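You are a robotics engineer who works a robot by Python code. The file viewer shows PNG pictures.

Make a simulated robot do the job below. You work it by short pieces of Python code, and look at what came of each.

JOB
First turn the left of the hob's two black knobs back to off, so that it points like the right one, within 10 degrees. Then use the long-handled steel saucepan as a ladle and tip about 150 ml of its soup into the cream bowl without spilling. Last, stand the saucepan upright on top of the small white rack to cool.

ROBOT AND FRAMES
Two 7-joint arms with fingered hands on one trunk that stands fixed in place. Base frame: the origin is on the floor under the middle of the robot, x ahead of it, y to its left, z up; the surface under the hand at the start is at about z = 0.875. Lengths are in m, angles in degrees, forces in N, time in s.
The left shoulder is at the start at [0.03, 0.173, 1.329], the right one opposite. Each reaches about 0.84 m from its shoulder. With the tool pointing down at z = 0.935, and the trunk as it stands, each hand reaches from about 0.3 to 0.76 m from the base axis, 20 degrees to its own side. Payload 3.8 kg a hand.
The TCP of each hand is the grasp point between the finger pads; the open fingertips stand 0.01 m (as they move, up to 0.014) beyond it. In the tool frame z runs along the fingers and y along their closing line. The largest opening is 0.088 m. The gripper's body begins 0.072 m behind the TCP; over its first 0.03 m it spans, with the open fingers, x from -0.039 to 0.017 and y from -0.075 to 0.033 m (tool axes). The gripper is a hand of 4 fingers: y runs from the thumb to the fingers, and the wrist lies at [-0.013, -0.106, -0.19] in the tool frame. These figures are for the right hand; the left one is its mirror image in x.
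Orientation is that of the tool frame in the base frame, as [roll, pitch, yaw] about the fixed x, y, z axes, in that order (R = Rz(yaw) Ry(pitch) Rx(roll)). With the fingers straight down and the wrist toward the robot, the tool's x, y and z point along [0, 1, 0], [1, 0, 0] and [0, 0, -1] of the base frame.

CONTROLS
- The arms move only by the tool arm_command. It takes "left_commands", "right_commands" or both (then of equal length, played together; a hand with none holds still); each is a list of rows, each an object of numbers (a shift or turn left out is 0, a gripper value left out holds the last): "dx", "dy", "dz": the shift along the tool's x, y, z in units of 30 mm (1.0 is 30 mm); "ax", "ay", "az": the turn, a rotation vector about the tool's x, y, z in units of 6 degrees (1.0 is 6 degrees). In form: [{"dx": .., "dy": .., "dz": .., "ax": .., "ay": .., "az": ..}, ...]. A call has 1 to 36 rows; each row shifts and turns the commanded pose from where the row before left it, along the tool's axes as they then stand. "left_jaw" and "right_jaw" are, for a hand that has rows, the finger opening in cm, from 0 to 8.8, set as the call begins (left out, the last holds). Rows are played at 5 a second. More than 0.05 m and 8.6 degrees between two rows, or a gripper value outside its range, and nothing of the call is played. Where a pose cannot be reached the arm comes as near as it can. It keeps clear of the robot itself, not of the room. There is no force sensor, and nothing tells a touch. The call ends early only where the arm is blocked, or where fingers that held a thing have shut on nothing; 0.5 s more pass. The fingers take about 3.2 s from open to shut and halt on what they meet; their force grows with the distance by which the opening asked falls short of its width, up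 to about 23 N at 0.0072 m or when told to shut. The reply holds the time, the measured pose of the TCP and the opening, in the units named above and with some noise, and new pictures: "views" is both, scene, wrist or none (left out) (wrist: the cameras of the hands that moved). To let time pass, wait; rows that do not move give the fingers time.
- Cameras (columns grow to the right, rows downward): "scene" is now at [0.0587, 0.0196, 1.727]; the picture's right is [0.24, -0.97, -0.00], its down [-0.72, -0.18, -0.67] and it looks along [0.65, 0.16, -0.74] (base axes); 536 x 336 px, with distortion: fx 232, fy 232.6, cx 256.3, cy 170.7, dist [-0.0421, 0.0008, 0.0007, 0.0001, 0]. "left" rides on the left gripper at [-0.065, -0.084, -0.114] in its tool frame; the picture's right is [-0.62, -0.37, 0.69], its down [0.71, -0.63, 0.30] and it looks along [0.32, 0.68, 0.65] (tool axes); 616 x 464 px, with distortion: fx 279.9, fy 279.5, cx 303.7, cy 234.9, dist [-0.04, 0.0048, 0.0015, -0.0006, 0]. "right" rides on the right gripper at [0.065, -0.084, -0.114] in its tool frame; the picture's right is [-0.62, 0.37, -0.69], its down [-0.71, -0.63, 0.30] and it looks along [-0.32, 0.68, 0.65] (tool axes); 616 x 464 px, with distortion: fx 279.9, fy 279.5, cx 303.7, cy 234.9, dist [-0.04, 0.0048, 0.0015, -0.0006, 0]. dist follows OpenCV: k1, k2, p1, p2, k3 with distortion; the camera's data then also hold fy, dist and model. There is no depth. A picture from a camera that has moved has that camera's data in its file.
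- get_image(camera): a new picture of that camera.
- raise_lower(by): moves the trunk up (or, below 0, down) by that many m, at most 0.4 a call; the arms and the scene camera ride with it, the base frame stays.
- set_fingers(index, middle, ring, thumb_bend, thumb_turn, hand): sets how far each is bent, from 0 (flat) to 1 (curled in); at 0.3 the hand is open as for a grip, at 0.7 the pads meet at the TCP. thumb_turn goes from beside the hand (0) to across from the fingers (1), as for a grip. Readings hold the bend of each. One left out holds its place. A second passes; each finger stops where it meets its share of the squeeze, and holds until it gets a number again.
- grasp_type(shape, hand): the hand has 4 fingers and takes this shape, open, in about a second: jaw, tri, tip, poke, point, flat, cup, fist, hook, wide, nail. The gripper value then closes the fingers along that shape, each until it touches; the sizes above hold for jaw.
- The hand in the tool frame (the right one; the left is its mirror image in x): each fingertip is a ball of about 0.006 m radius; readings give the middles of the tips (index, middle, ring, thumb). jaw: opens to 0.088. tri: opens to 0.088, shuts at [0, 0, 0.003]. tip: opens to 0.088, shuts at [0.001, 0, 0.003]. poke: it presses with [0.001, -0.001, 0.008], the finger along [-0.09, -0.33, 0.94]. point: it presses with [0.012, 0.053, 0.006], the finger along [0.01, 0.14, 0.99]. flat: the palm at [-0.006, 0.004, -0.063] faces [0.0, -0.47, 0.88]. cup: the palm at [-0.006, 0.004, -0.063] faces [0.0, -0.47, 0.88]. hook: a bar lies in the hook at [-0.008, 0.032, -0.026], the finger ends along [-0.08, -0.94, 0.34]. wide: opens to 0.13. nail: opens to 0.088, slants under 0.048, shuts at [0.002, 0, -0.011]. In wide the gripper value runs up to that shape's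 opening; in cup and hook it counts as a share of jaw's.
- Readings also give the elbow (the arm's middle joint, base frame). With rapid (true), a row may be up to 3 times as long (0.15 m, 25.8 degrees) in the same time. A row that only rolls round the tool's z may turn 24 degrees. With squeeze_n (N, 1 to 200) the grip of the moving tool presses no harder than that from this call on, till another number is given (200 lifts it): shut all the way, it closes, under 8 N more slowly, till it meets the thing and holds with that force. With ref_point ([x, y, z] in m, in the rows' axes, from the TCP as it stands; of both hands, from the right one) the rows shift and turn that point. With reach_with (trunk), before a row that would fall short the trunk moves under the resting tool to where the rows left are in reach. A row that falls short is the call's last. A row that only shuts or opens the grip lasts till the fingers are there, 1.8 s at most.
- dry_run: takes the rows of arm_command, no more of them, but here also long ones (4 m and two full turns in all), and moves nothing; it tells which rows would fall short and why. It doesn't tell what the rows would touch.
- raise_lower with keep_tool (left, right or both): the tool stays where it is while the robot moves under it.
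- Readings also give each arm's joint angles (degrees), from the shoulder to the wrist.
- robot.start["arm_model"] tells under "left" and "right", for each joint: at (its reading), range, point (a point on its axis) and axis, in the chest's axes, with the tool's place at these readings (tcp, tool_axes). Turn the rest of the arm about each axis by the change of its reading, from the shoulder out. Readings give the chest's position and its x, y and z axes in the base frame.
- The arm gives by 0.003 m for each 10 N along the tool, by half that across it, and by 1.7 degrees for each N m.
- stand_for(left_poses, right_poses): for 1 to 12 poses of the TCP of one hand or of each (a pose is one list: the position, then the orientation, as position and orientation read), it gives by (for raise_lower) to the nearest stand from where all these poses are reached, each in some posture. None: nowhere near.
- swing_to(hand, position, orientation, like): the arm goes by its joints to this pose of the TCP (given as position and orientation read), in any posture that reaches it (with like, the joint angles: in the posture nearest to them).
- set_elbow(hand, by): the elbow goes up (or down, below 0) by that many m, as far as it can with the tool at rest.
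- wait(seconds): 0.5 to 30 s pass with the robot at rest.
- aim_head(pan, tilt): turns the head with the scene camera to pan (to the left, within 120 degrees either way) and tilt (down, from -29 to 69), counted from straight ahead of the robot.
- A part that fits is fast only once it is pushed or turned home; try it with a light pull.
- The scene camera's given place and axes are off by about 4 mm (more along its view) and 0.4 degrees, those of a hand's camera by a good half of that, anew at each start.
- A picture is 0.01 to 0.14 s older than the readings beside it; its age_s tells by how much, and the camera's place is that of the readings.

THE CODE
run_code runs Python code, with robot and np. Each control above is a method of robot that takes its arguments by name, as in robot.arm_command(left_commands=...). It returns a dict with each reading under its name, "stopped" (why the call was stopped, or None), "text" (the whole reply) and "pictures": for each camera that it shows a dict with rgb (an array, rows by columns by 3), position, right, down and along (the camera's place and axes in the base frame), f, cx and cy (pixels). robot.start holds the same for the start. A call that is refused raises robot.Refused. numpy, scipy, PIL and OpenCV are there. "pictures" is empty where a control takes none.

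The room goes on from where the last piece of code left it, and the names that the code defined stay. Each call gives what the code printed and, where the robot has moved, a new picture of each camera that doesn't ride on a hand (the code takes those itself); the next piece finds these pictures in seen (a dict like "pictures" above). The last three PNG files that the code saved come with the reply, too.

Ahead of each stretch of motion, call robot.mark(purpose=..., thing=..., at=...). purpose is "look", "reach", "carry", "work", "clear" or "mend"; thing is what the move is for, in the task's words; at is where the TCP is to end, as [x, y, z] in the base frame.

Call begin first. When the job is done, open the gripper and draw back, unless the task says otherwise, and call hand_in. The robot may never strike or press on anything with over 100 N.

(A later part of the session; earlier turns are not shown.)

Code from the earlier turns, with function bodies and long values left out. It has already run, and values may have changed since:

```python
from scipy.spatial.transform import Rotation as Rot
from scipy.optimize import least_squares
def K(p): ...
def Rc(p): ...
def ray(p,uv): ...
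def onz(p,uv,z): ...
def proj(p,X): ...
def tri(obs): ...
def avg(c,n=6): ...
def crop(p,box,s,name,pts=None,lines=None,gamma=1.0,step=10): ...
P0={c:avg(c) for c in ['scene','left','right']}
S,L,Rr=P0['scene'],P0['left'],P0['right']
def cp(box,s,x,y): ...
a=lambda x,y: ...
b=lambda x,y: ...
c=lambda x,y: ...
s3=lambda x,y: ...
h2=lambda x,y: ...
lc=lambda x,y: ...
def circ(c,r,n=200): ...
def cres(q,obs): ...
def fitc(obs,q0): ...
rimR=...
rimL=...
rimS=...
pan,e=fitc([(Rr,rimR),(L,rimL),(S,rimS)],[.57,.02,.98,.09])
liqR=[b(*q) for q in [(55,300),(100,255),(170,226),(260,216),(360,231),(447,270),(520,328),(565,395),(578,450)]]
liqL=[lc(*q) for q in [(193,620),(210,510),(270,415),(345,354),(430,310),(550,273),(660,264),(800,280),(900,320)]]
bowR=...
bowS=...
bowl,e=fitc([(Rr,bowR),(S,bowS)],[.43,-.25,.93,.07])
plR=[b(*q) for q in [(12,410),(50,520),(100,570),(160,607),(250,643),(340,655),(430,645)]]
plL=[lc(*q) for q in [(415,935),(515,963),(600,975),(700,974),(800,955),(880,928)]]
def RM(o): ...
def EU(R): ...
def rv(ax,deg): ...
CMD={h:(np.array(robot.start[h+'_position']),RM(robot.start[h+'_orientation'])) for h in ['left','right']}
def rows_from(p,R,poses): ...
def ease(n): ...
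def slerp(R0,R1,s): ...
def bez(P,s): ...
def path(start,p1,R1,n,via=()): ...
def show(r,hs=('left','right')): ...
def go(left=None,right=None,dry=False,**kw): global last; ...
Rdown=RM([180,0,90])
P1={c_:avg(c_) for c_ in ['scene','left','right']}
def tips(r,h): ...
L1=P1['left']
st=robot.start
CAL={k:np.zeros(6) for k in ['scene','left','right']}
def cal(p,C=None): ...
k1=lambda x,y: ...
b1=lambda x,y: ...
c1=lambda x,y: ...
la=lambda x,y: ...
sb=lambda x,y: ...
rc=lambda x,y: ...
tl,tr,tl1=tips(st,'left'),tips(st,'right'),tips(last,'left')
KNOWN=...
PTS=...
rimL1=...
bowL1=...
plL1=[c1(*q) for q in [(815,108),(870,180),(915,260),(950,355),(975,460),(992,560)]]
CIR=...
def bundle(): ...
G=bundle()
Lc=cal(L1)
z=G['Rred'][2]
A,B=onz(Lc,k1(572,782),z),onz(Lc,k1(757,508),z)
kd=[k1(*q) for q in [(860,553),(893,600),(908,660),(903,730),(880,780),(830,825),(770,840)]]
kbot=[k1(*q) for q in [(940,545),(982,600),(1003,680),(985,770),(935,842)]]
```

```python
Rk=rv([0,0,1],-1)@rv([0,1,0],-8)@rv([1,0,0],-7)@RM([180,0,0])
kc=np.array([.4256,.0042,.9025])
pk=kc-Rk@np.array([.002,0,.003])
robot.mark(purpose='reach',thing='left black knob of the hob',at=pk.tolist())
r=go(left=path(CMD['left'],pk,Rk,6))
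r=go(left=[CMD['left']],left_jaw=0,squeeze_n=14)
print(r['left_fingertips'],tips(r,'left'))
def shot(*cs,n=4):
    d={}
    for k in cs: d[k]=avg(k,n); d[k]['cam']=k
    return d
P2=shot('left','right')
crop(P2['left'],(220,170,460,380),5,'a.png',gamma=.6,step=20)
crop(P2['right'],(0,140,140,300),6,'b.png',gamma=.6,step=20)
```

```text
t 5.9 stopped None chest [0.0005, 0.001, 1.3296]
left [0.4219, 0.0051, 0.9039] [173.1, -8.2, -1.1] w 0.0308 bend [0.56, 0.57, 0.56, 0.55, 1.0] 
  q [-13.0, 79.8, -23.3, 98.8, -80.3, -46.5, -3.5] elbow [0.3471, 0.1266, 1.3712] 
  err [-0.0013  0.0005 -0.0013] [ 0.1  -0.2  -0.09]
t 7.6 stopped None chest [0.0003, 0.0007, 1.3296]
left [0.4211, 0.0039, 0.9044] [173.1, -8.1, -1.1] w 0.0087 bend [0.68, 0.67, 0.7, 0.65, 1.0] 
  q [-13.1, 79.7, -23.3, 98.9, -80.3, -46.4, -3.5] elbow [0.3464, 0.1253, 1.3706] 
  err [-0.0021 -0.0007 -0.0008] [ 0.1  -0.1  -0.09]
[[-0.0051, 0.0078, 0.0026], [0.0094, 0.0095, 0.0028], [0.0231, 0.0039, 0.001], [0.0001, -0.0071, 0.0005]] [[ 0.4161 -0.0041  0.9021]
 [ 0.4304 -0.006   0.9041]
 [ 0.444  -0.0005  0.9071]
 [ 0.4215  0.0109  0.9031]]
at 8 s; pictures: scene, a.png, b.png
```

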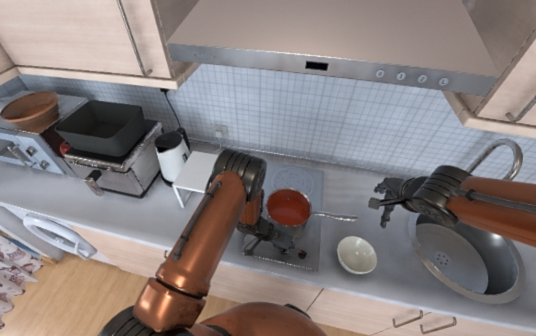

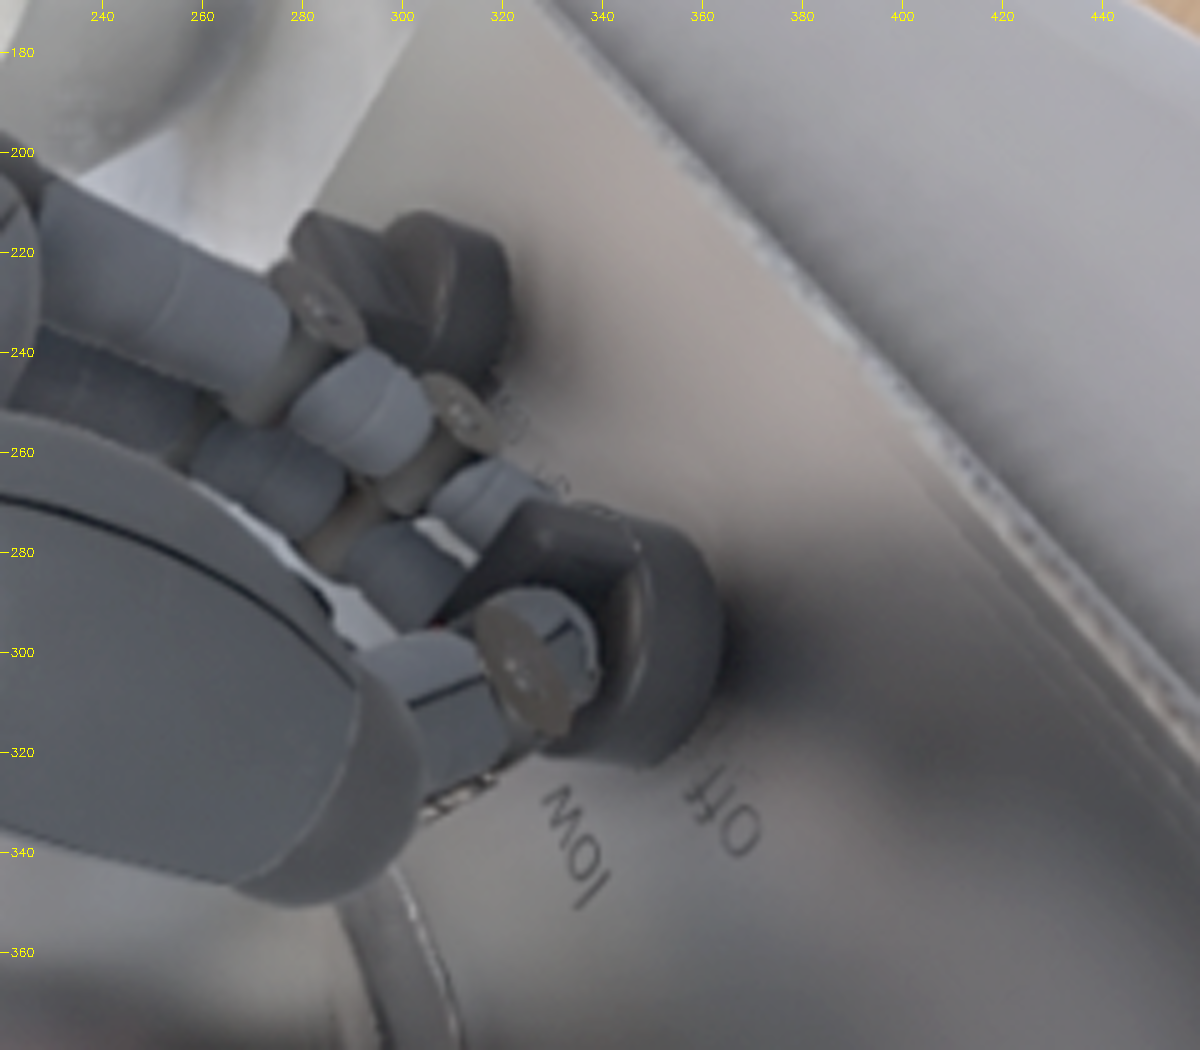

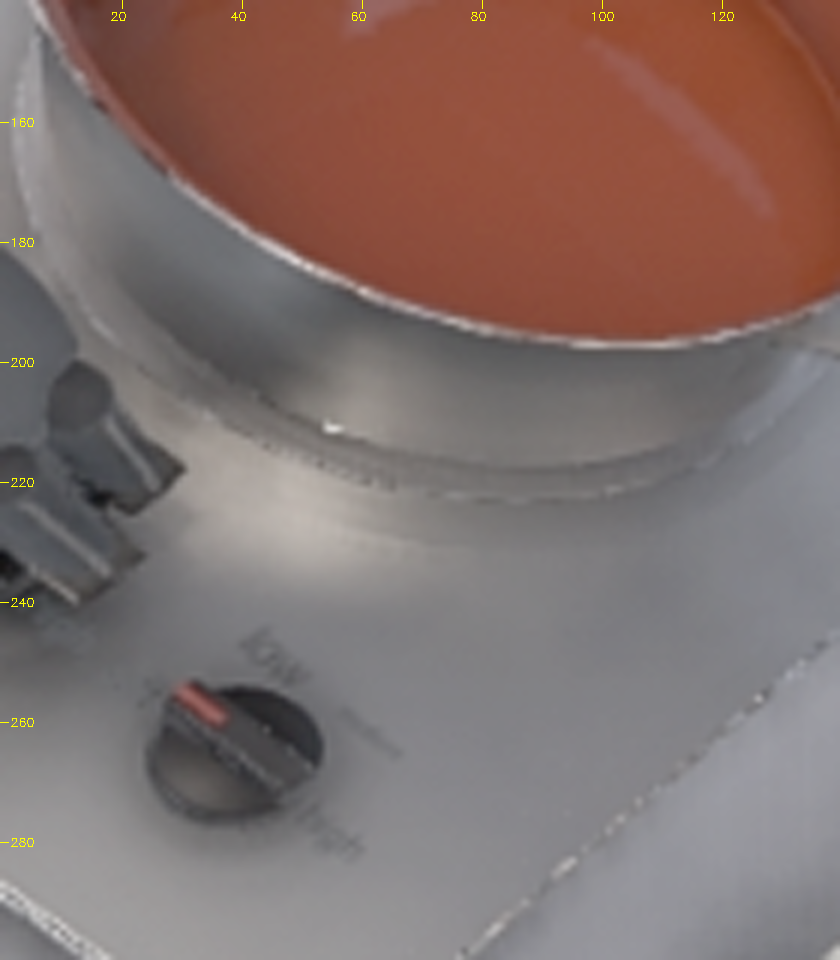

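```python
def meas(h,n=8):
    rs=[robot.get_image(camera=h) for _ in range(n)]
    if h+'_position' not in rs[0]: rs=[last]
    return np.mean([q[h+'_position'] for q in rs],0),Rot.from_matrix([RM(q[h+'_orientation']) for q in rs]).mean().as_matrix()
m=meas('left');print(m[0],EU(m[1]));print(onz(cal(P2['right']),(30,217),.935))
CMD['left']=(CMD['left'][0]+[-.0015,0,-.001],CMD['left'][1])
kc=np.array([.4254,.0037,.9025]);p0,R0=CMD['left']
ps=[(kc+rv([0,0,1],92*s)@(p0-kc),rv([0,0,1],92*s)@R0) for s in ease(17)]
robot.mark(purpose='work',thing='left black knob of the hob',at=ps[-1][0].tolist())
r=go(left=ps)
print(tips(r,'left'))
P3=shot('left','right')
crop(P3['left'],(200,130,480,400),4,'a.png',gamma=.6,step=20)
crop(P3['right'],(0,140,140,300),6,'b.png',gamma=.6,step=20)
crop(P3['left'],(0,0,616,464),2,'c.png',step=50)
```

```text
[0.4211 0.0039 0.9044] [173.1  -8.1  -1.1]
[ 0.4514 -0.0202  0.935 ]
t 11.2 stopped None chest [0.0005, 0.001, 1.3298]
left [0.4234, -0.0004, 0.906] [173.3, -7.7, 90.9] w 0.0075 bend [0.68, 0.68, 0.71, 0.65, 1.0] 
  q [-26.8, 84.1, -7.1, 111.4, 39.6, -56.3, -17.1] elbow [0.3236, 0.0383, 1.377] 
  err [-0.0012 -0.0004  0.0018] [-0.3   0.29 -0.06]
[[ 0.4315 -0.0051  0.9037]
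 [ 0.4316  0.0087  0.9047]
 [ 0.426   0.0224  0.9083]
 [ 0.4151  0.0003  0.9037]]
at 11 s; pictures: scene, a.png, b.png, c.png
```

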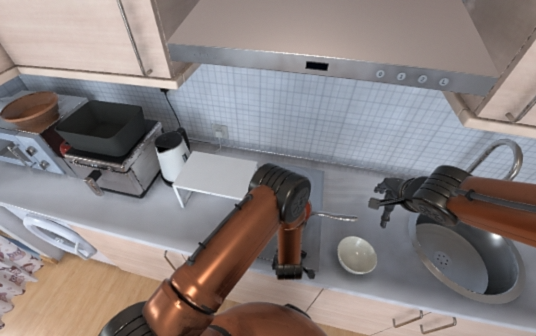

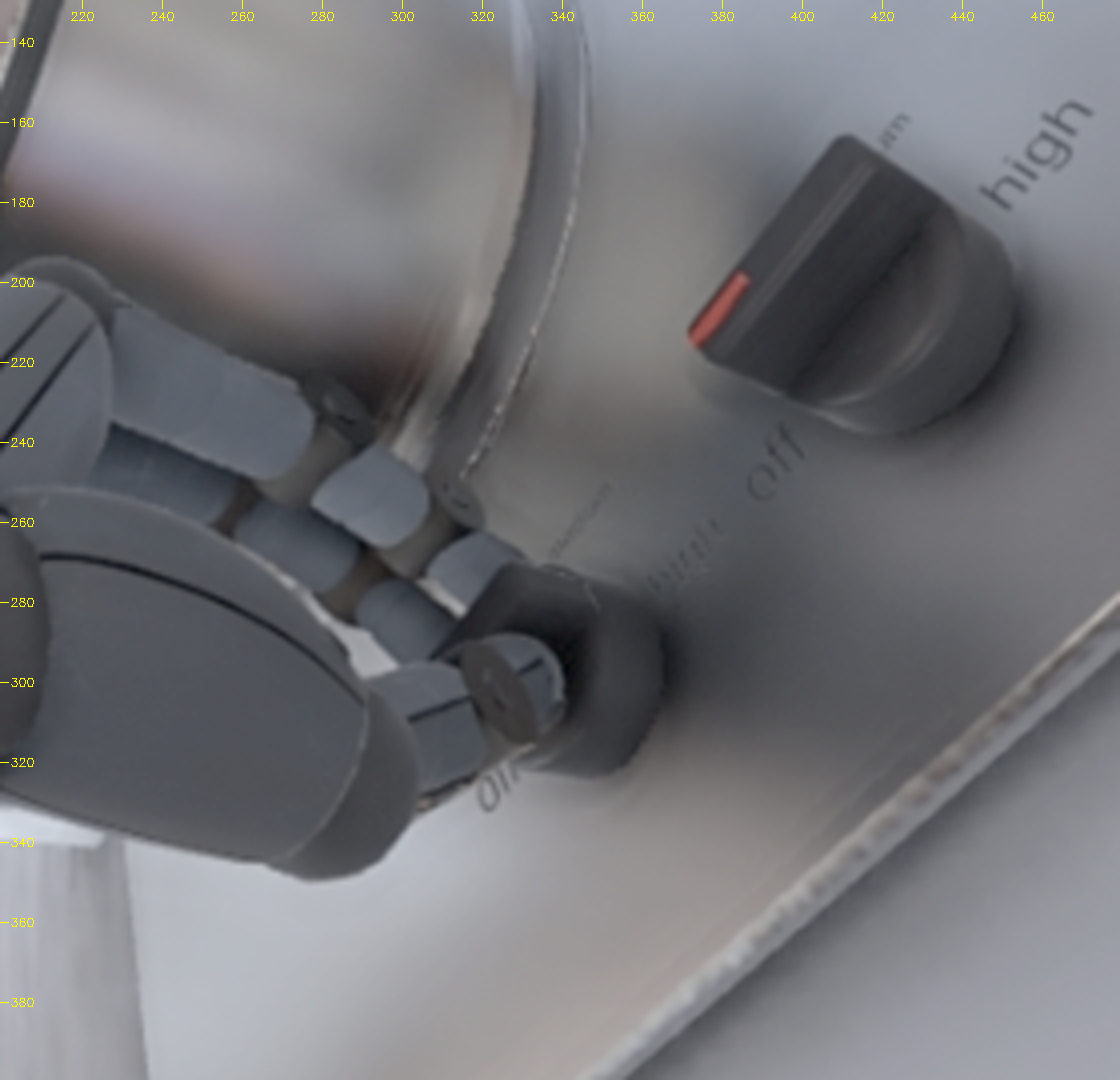

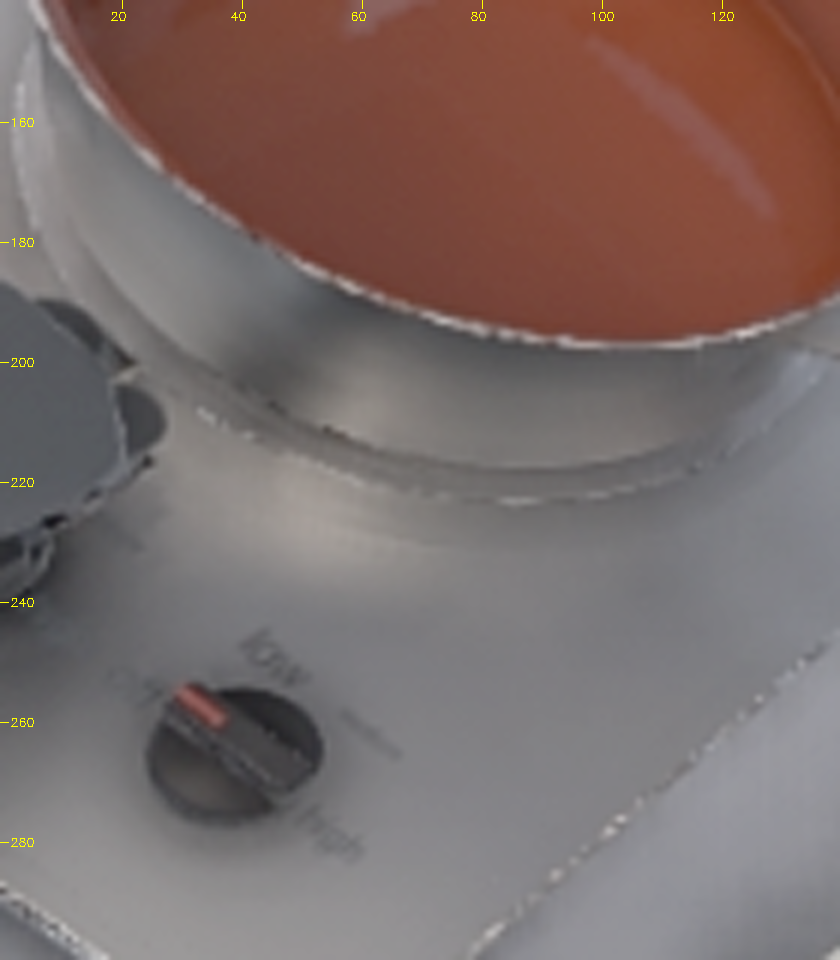

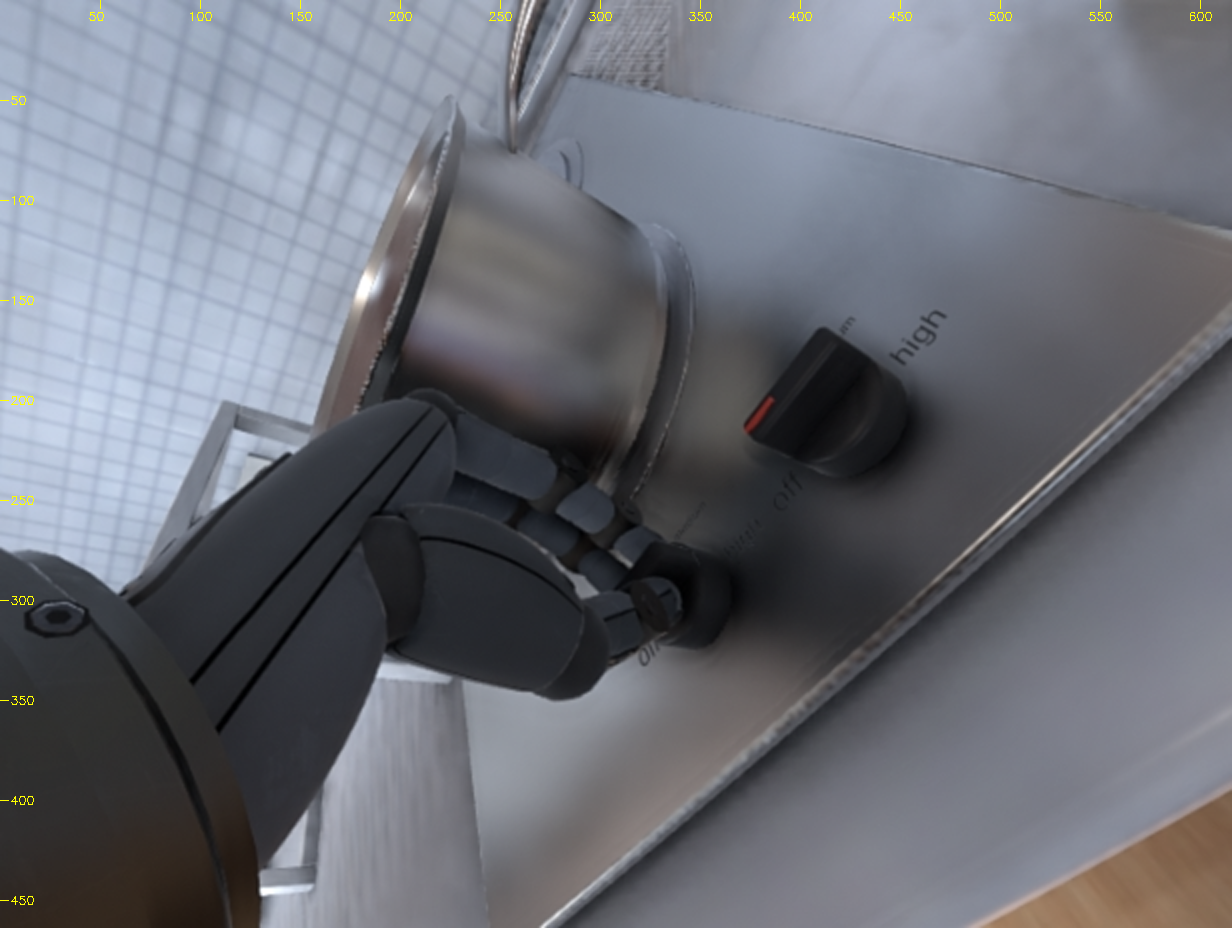

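```python
L3=cal(P3['left']);k3=lambda x,y:cp((200,130),4,x,y)
for e0,e1 in (((510,565),(432,655)),((836,137),(722,285))):
    A,B=onz(L3,k3(*e0),.907),onz(L3,k3(*e1),.907);print(A,B,np.degrees(np.arctan2(*(B-A)[[1,0]])))
MOUNT={}
for h in ('left','right'):
    R=RM(st[h+'_orientation']);MOUNT[h]=(R.T@(P0[h]['position']-st[h+'_position']),Rc(P0[h])@R)
def campose(h,p,R):
    q=dict(P0[h]);q['position']=p+R@MOUNT[h][0];q['right'],q['down'],q['along']=MOUNT[h][1]@R.T;return cal(q)
Rp=rv([0,0,1],-8)@rv([1,0,0],-42)@Rdown; pp=np.array([.35,.19,1.06])
print(Rp[:,2]);cq=campose('left',pp,Rp);print(cq['position'],pp+Rp@[.013,-.106,-.19])
print(proj(cq,[[.451,-.25,.93],[.45,-.37,1.17],[.56,-.13,.98],[.563,.014,.98],[.563,.1,.89],[.62,.31,1.04],[.62,.40,1.04],[.62,.31,1.14],[.425,0,.9]]))
p0,R0=CMD['left']
n=16
psL=[(bez([p0,p0+[-.012,-.008,.08],p0+[-.06,.03,.14],pp],s),slerp(R0,Rp,max(0,(s-.15)/.85)**1.3)) for s in ease(n)]
go(left=psL,dry=True)
```

```text
[ 0.4289 -0.0122  0.907 ] [0.43   0.0078 0.907 ] 86.85503699518212
[ 0.4302 -0.0812  0.907 ] [ 0.43   -0.0599  0.907 ] 90.53559553093027
[-0.0931 -0.6626 -0.7431]
[0.2708 0.2306 1.1928] [0.2641 0.3402 1.1925]
[[519.4364 161.3023]
 [661.9025 -45.8372]
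 [420.7404 130.4   ]
 [346.8051 159.232 ]
 [302.1045 228.3538]
 [103.2384 181.5958]
 [ 15.2788 213.5107]
 [ 38.864   89.5495]
 [416.4103 250.1421]]
every row is in reach
left fingertips at the last pose, as now bent (base frame): [[0.358, 0.184, 1.062], [0.359, 0.194, 1.052], [0.356, 0.206, 1.044], [0.342, 0.191, 1.06]]
at 11 s; pictures: scene
```

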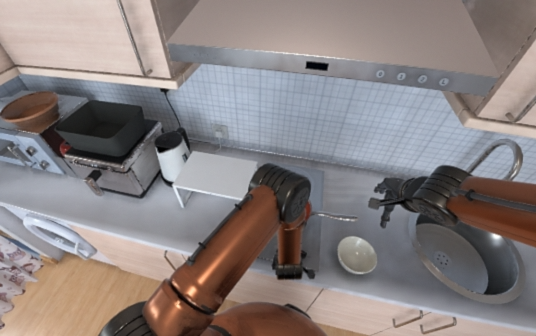

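```python
Rp=rv([0,0,1],-17)@rv([1,0,0],-42)@Rdown; pp=np.array([.35,.18,1.07])
cq=campose('left',pp,Rp)
print(proj(cq,[[.451,-.25,.93],[.45,-.36,1.12],[.36,-.32,1.05],[.56,-.13,.98],[.563,.014,.98],[.563,.1,.89],[.62,.31,1.04],[.62,.31,1.14],[.425,0,.9]]))
p0,R0=CMD['left']
r=go(left=[(kc+rv([0,0,1],3)@(p0-kc),rv([0,0,1],3)@R0)])
robot.mark(purpose='clear',thing='left black knob of the hob',at=pp.tolist())
r=go(left=[CMD['left']],left_jaw=2.0)
p0,R0=CMD['left']
psL=[(bez([p0,p0+[-.012,-.008,.08],p0+[-.06,.03,.14],pp],s),slerp(R0,Rp,max(0,(s-.15)/.85)**1.3)) for s in ease(15)]
r=go(left=psL)
P4=shot('left','right','scene')
crop(P4['left'],(0,0,616,464),2,'a.png',step=50)
crop(P4['left'],(220,70,480,270),5,'b.png',gamma=.8,step=20)
crop(P4['scene'],(235,170,385,285),8,'c.png')
```

```text
[[469.6938 156.5491]
 [545.8291  14.7174]
 [583.0473  84.1097]
 [378.5057 135.1086]
 [312.2435 169.2085]
 [275.4334 240.9369]
 [ 59.6723 217.3536]
 [-23.7195 126.9246]
 [387.986  250.4188]]
t 11.8 stopped None chest [0.0003, 0.0011, 1.3298]
left [0.4239, -0.0009, 0.9057] [173.0, -8.1, 93.8] w 0.0076 bend [0.69, 0.68, 0.71, 0.64, 1.0] 
  q [-27.5, 84.6, -6.5, 110.2, 43.8, -56.4, -17.6] elbow [0.3189, 0.0352, 1.3737] 
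  err [-0.0009 -0.0008  0.0015] [ 0.1   0.01 -0.2 ]
t 13.1 stopped None chest [0.0004, 0.001, 1.3298]
left [0.4255, -0.0005, 0.9043] [173.0, -8.1, 93.8] w 0.0203 bend [0.61, 0.61, 0.6, 0.61, 1.0] 
  q [-27.5, 84.6, -6.5, 110.2, 43.8, -56.4, -17.6] elbow [0.3225, 0.0359, 1.3718] 
  err [ 0.0007 -0.0004  0.0001] [ 0.1   0.01 -0.2 ]
t 16.5 stopped None chest [-0.0002, -0.0005, 1.3289]
left [0.3514, 0.1824, 1.0707] [179.9, 41.8, 72.8] w 0.0202 bend [0.61, 0.61, 0.61, 0.6, 1.0] 
  q [44.7, 40.2, 7.7, 128.6, -102.5, -33.3, 59.2] elbow [0.201, 0.4022, 1.4829] 
  err [0.0014 0.0024 0.0007] [ 0.17 -0.13 -0.13]
at 17 s; pictures: scene, a.png, b.png, c.png
```

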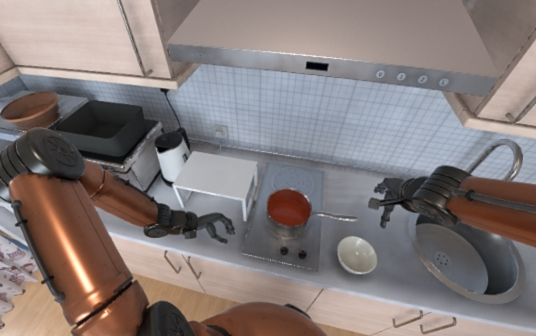

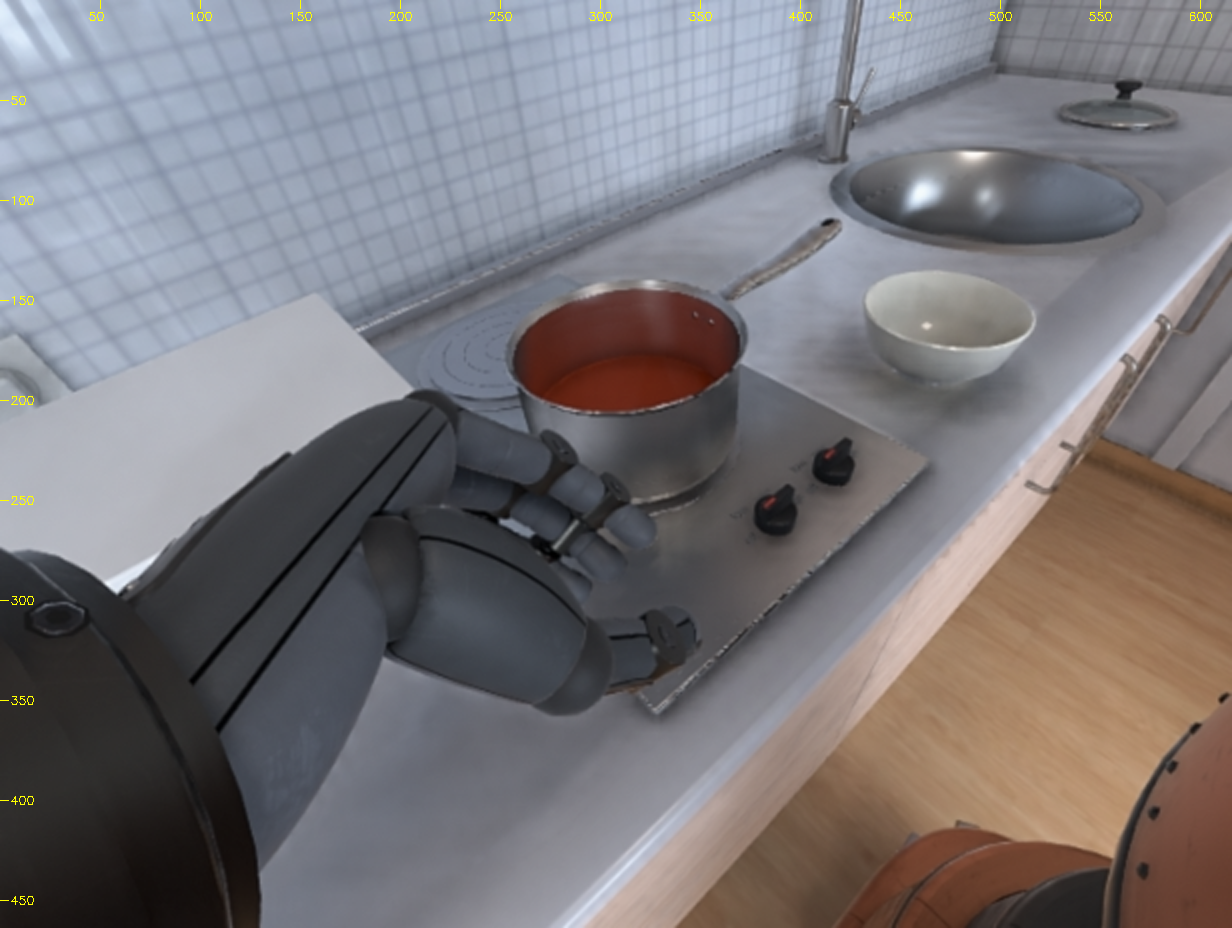

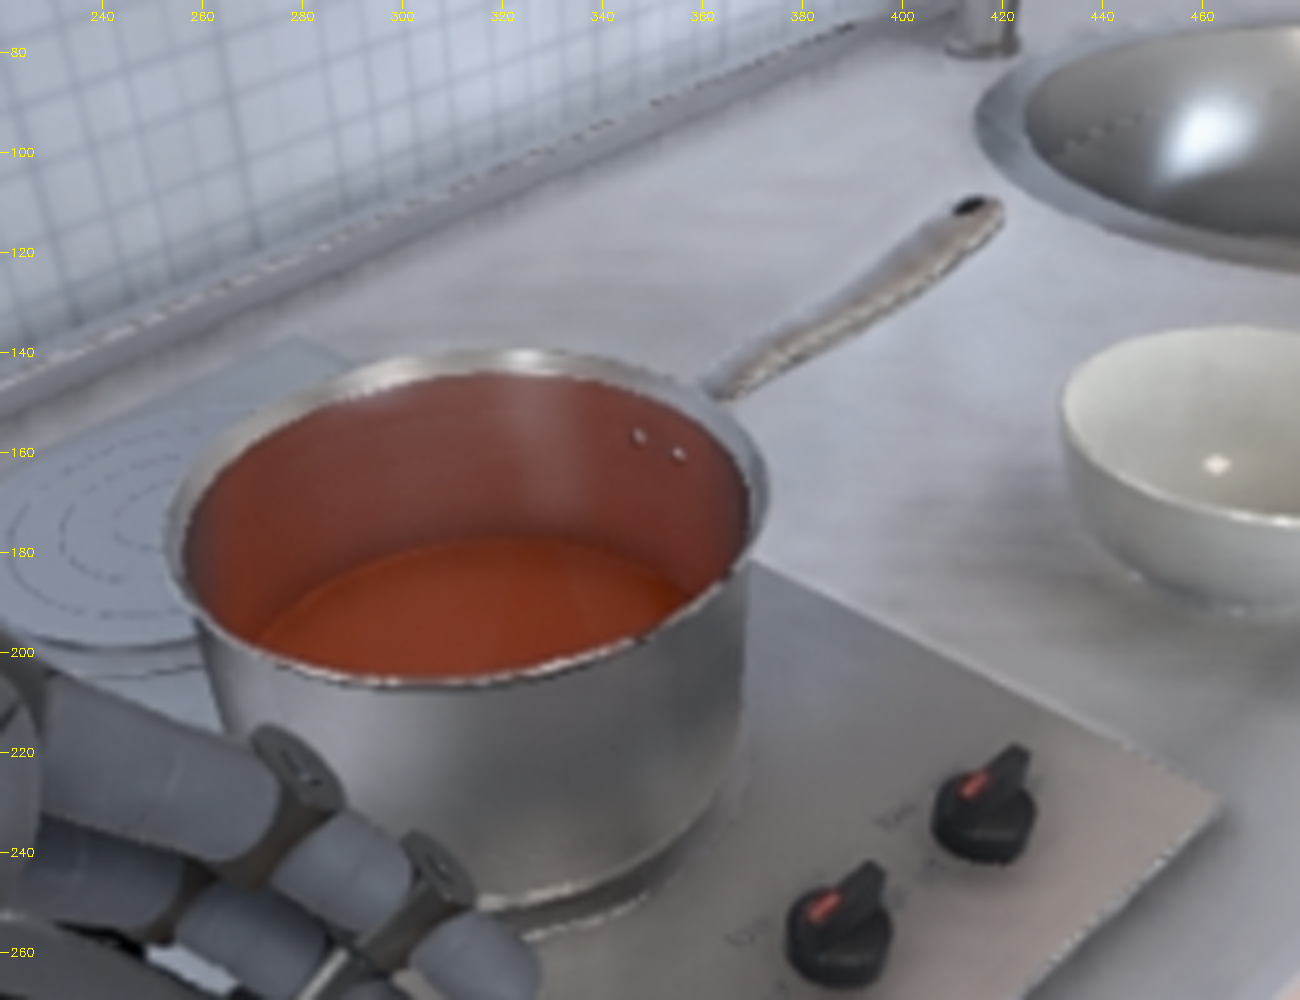

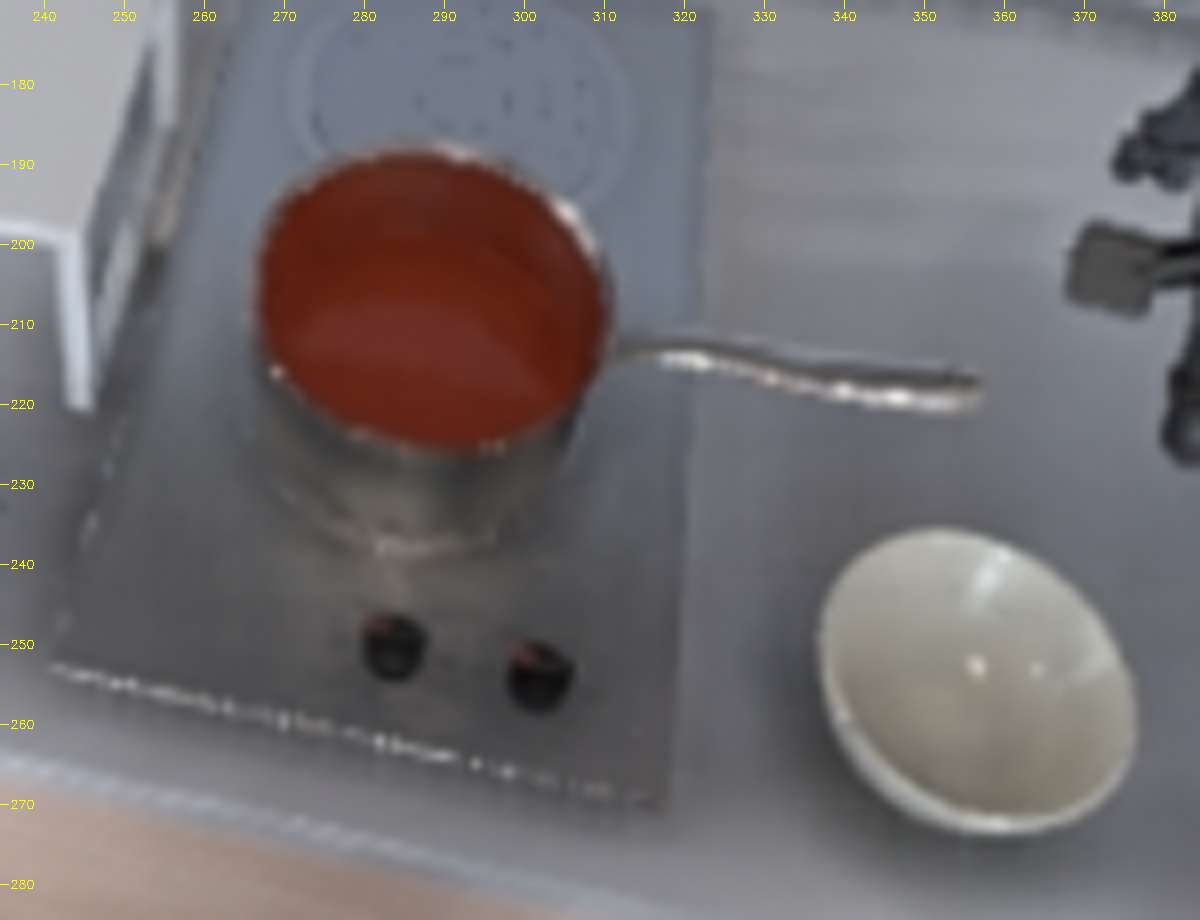

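```python
L4=P4['left'];d4=lambda x,y:cp((220,70),5,x,y);hr=lambda x,y:cp((120,180),10,x,y)
PTS['hobFR'].append((L4,d4(1222,798)));PTS['hobFL'].append((L4,h2(656,712)));PTS['hobBR'].append((L4,d4(295,334)))
PTS['Rred']+= [(L4,d4(973,786)),(P3['left'],k3(718,309))]
PTS['rackBR'].append((L4,h2(312,293)));PTS['rackBR'].append((P3['left'],h2(225,401)))
PTS['hole']=[(L4,d4(970,205)),(Rr,hr(1031,806))]
PTS['riv1']=[(L4,d4(639,436)),(L1,c1(272,177))];PTS['riv2']=[(L4,d4(679,454)),(L1,c1(296,125))]
rimL4=[d4(*q) for q in [(165,540),(190,478),(260,412),(340,372),(430,352),(520,348),(620,359),(745,425),(770,490),(745,565),(650,640),(540,673),(420,687),(300,672),(215,628)]]
CIR['rim'][0].append((L4,rimL4))
CIR['liq'][0].append((L4,[d4(*q) for q in [(262,630),(310,585),(380,553),(450,539),(520,536),(590,546),(650,569),(690,595)]]))
CIR['bowl'][0].append((L4,[d4(*q) for q in [(1060,405),(1085,364),(1150,335),(1230,325),(1295,330),(1080,450),(1150,494),(1230,517),(1290,522)]]+[h2(1035,321),h2(1015,292),h2(1010,342)]))
G=bundle()
Lc=cal(L4);Rcam=cal(Rr);Sc=cal(S)
for e0,e1 in (((876,866),(812,917)),((1020,749),(964,796))):
    A,B=onz(Lc,d4(*e0),.908),onz(Lc,d4(*e1),.908);print('knob dir',np.degrees(np.arctan2(*(B-A)[[1,0]])))
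crop(L4,(420,120,530,205),11,'a.png',gamma=1.3)
crop(L4,(345,95,435,165),13,'b.png')
crop(P3['left'],(190,0,370,170),6,'c.png',gamma=.8)
```

```text
{'scene': array([ 0.0007,  0.0017, -0.0088, -0.0011, -0.0058, -0.0081]), 'left': array([-0.0022, -0.0029, -0.0015,  0.0024,  0.0011, -0.0046]), 'right': array([-0.0012,  0.0001,  0.0001, -0.0018, -0.0011,  0.0062])} 1.0542613761898012
hobFR [ 0.3827 -0.1285  0.8792]
hobFL [0.3821 0.1578 0.8795]
hobBR [ 0.8802 -0.1289  0.8799]
hobBL [0.8748 0.1574 0.8861]
hend [ 0.5587 -0.2385  0.9968]
Rred [ 0.4267 -0.0565  0.908 ]
Lredtip [0.4405 0.0026 0.9079]
Rtail [ 0.4263 -0.0795  0.9067]
rackFR [0.5219 0.1751 1.0343]
rackFL [0.5198 0.4671 1.0365]
rackBR [0.7206 0.1764 1.0327]
rackFRf [0.5211 0.1756 0.8761]
plate [0.7649 0.0158 0.8905]
hole [ 0.5657 -0.2291  0.9878]
riv1 [ 0.5778 -0.0705  0.9577]
riv2 [ 0.5601 -0.0707  0.9576]
rim [0.5647 0.015  0.9829 0.0892]
bowl [ 0.4519 -0.2506  0.9349  0.0683]
ring [0.5668 0.0149 0.8844 0.0906]
liq [0.567  0.0153 0.9117 0.0816]
knob dir 89.69908689636195
knob dir 90.8350947138612
at 17 s; pictures: a.png, b.png, c.png
```

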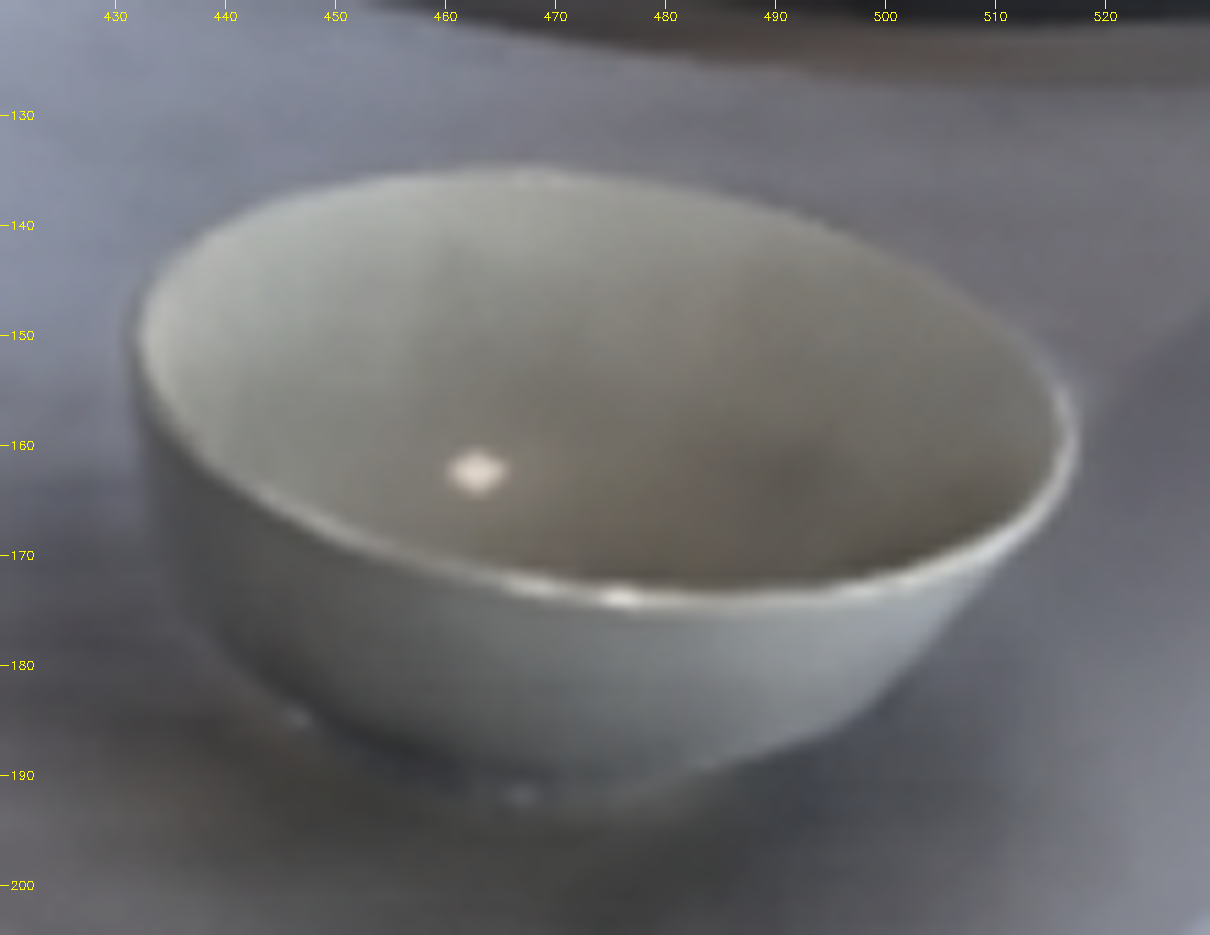

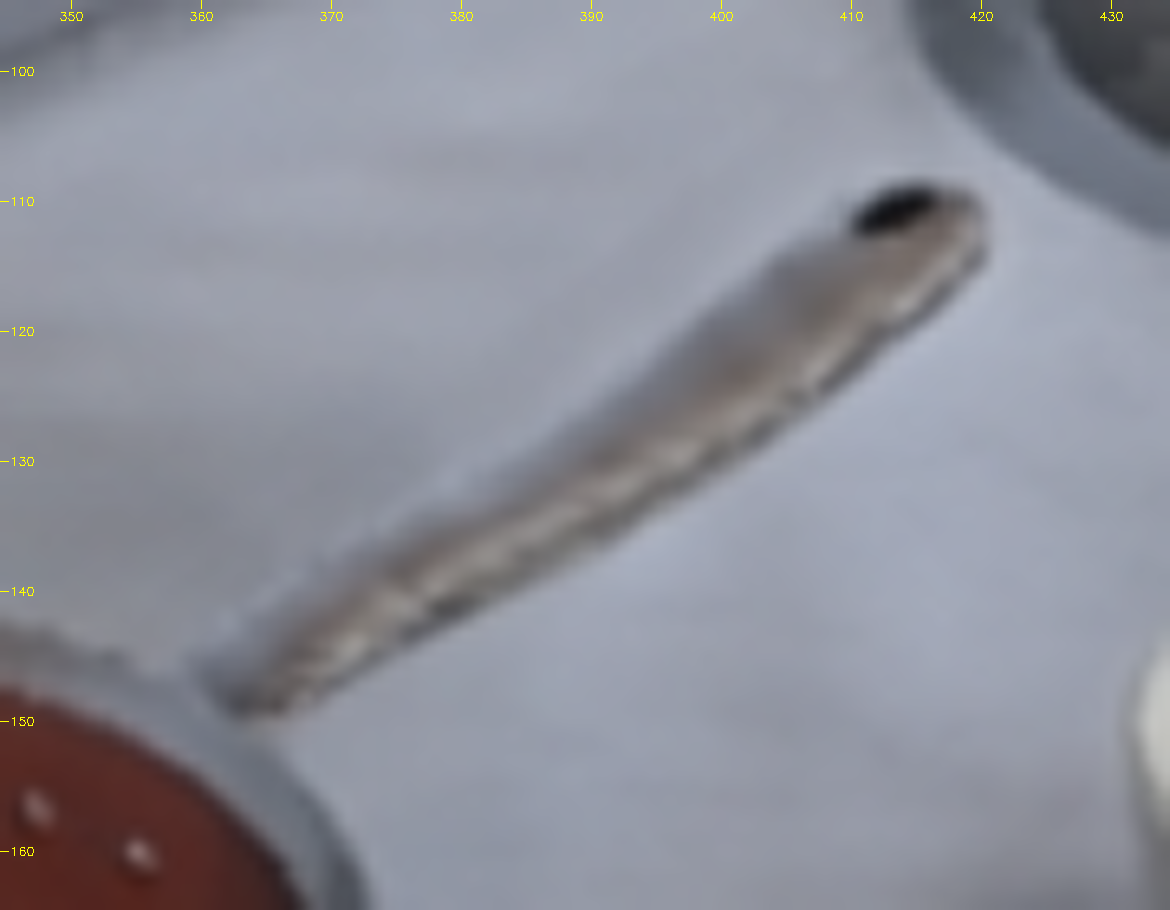

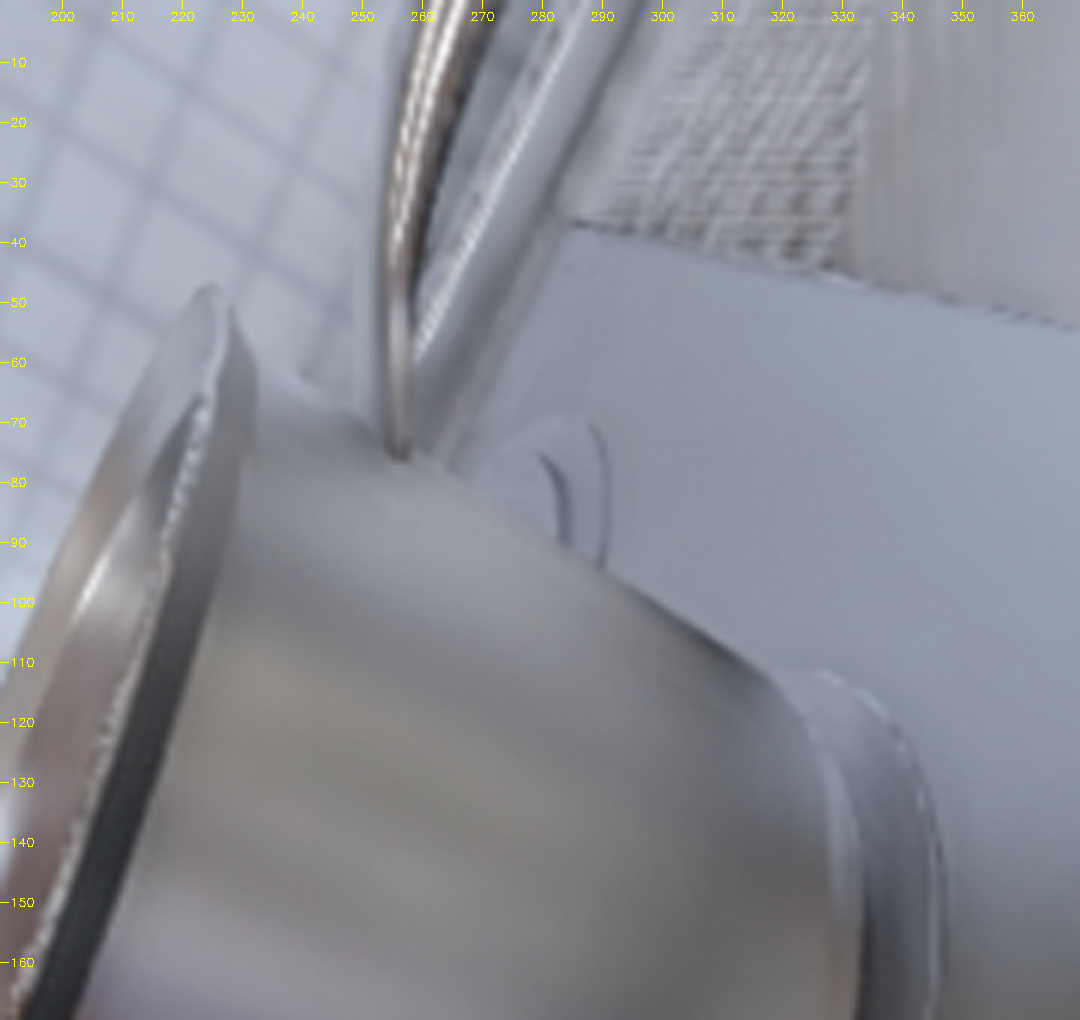

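```python
def onx(p,uv,x):
    d=ray(p,uv); o=np.array(p['position']); return o+d*(x-o[0])/d[0]
h4=lambda x,y:cp((345,95),13,x,y);h3=lambda x,y:cp((190,0),6,x,y)
V={'R':(cal(Rr),[hr(*q) for q in [(335,145),(410,205),(480,265),(570,335),(700,465),(820,580),(950,680),(1030,735)]],[hr(*q) for q in [(230,212),(320,285),(410,370),(500,450),(600,555),(700,648),(820,762),(960,872)]]),
'L4':(cal(L4),[h4(*q) for q in [(190,655),(280,585),(380,518),(500,455),(620,370),(750,270),(840,205)]],[h4(*q) for q in [(285,718),(400,652),(500,603),(600,553),(720,478),(840,385),(980,270)]]),
'L3':(cal(P3['left']),[h3(*q) for q in [(350,400),(352,280),(365,150),(392,10)]],[h3(*q) for q in [(412,400),(422,280),(452,140),(497,10)]])}
ys=np.arange(-.08,-.23,-.015);M={}
for k,(p,u,l) in V.items():
    U=np.array([onx(p,q,.566) for q in u]);Lo=np.array([onx(p,q,.566) for q in l])
    zu=np.interp(-ys,-U[:,1],U[:,2],left=np.nan,right=np.nan);zl=np.interp(-ys,-Lo[:,1],Lo[:,2],left=np.nan,right=np.nan)
    el=np.arctan2(p['position'][2]-.975,.566-p['position'][0])
    print(k,'elev',np.degrees(el).round(),'\n zc',(zu+zl)/2,'\n ext',(zu-zl)*np.cos(el))
print(ys)
# pan outer profile from side view
def sil(p,uv,cxy):
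    d=ray(p,uv);o=p['position'];t=-((o[:2]-cxy)@d[:2])/(d[:2]@d[:2]);X=o+t*d;return round(np.hypot(*(X[:2]-cxy)),4),round(X[2],4)
for q in [(210,283),(255,355),(330,400),(450,465),(600,565),(700,622),(770,680),(805,730)]: print('pan',sil(cal(P3['left']),h3(*q),np.array([.566,.015])))
for q in [(470,170),(540,222),(620,292),(688,358),(705,430),(735,500),(765,570)]: print('bowl',sil(cal(L1),b1(*q),G['bowl'][:2]))
```

```text
R elev 60.0 
 zc [   nan 0.9676 0.9695 0.9714 0.9721 0.9713 0.9715 0.9723 0.9742 0.9775
    nan] 
 ext [   nan 0.0173 0.018  0.0192 0.0195 0.0201 0.0202 0.0207 0.0225 0.0239
    nan]
L4 elev 38.0 
 zc [   nan    nan 0.9704 0.9712 0.9708 0.9711 0.9717 0.9734 0.9752 0.9775
    nan] 
 ext [   nan    nan 0.0157 0.0166 0.0169 0.0184 0.0204 0.0219 0.0229 0.0227
    nan]
L3 elev 7.0 
 zc [0.9641 0.9694    nan    nan    nan    nan    nan    nan    nan    nan
    nan] 
 ext [0.0085 0.0094    nan    nan    nan    nan    nan    nan    nan    nan
    nan]
[-0.08  -0.095 -0.11  -0.125 -0.14  -0.155 -0.17  -0.185 -0.2   -0.215
 -0.23 ]
pan (np.float64(0.0896), np.float64(0.9836))
pan (np.float64(0.0854), np.float64(0.9759))
pan (np.float64(0.0856), np.float64(0.9661))
pan (np.float64(0.0865), np.float64(0.9498))
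pan (np.float64(0.0859), np.float64(0.9263))
pan (np.float64(0.0866), np.float64(0.91))
pan (np.float64(0.085), np.float64(0.8963))
pan (np.float64(0.0817), np.float64(0.887))
bowl (np.float64(0.0673), np.float64(0.9324))
bowl (np.float64(0.0648), np.float64(0.9206))
bowl (np.float64(0.0605), np.float64(0.9059))
bowl (np.float64(0.0558), np.float64(0.8925))
bowl (np.float64(0.0474), np.float64(0.8855))
bowl (np.float64(0.0397), np.float64(0.8767))
bowl (np.float64(0.0319), np.float64(0.8678))
at 17 s; pictures: none, as the robot has not moved
```

```python
robot.mark(purpose='reach',thing='long-handled steel saucepan',at=[.59,-.125,.93])
r=robot.grasp_type(shape='hook',hand='right');last=r
show(r,['right']);print(r['right_fingertips'])
P5=shot('right','scene')
crop(P5['right'],(150,100,560,420),3,'a.png',gamma=.6,step=50,pts=proj(cal(P5['right']),tips(r,'right')))
crop(P5['scene'],(350,160,440,235),12,'b.png',gamma=.6,pts=proj(cal(P5['scene']),tips(r,'right')))
```

```text
t 18.1 stopped None chest [-0.0002, -0.0004, 1.3289]
right [0.4196, -0.2003, 1.2634] [-179.9, 0.0, 90.0] w 0.0397 bend [0.55, 0.49, 0.56, 0.74, 0.14] 
  q [7.5, 2.9, 8.6, 133.1, -72.5, 17.8, 59.9] elbow [0.0805, -0.2846, 1.6313] 
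  err [ 0.0002  0.0001 -0.0003] [0. 0. 0.]
[[0.0075, 0.0314, -0.0112], [-0.009, 0.034, -0.0056], [-0.0238, 0.0278, -0.0122], [0.0408, 0.0409, -0.0348]]
at 18 s; pictures: scene, a.png, b.png
```

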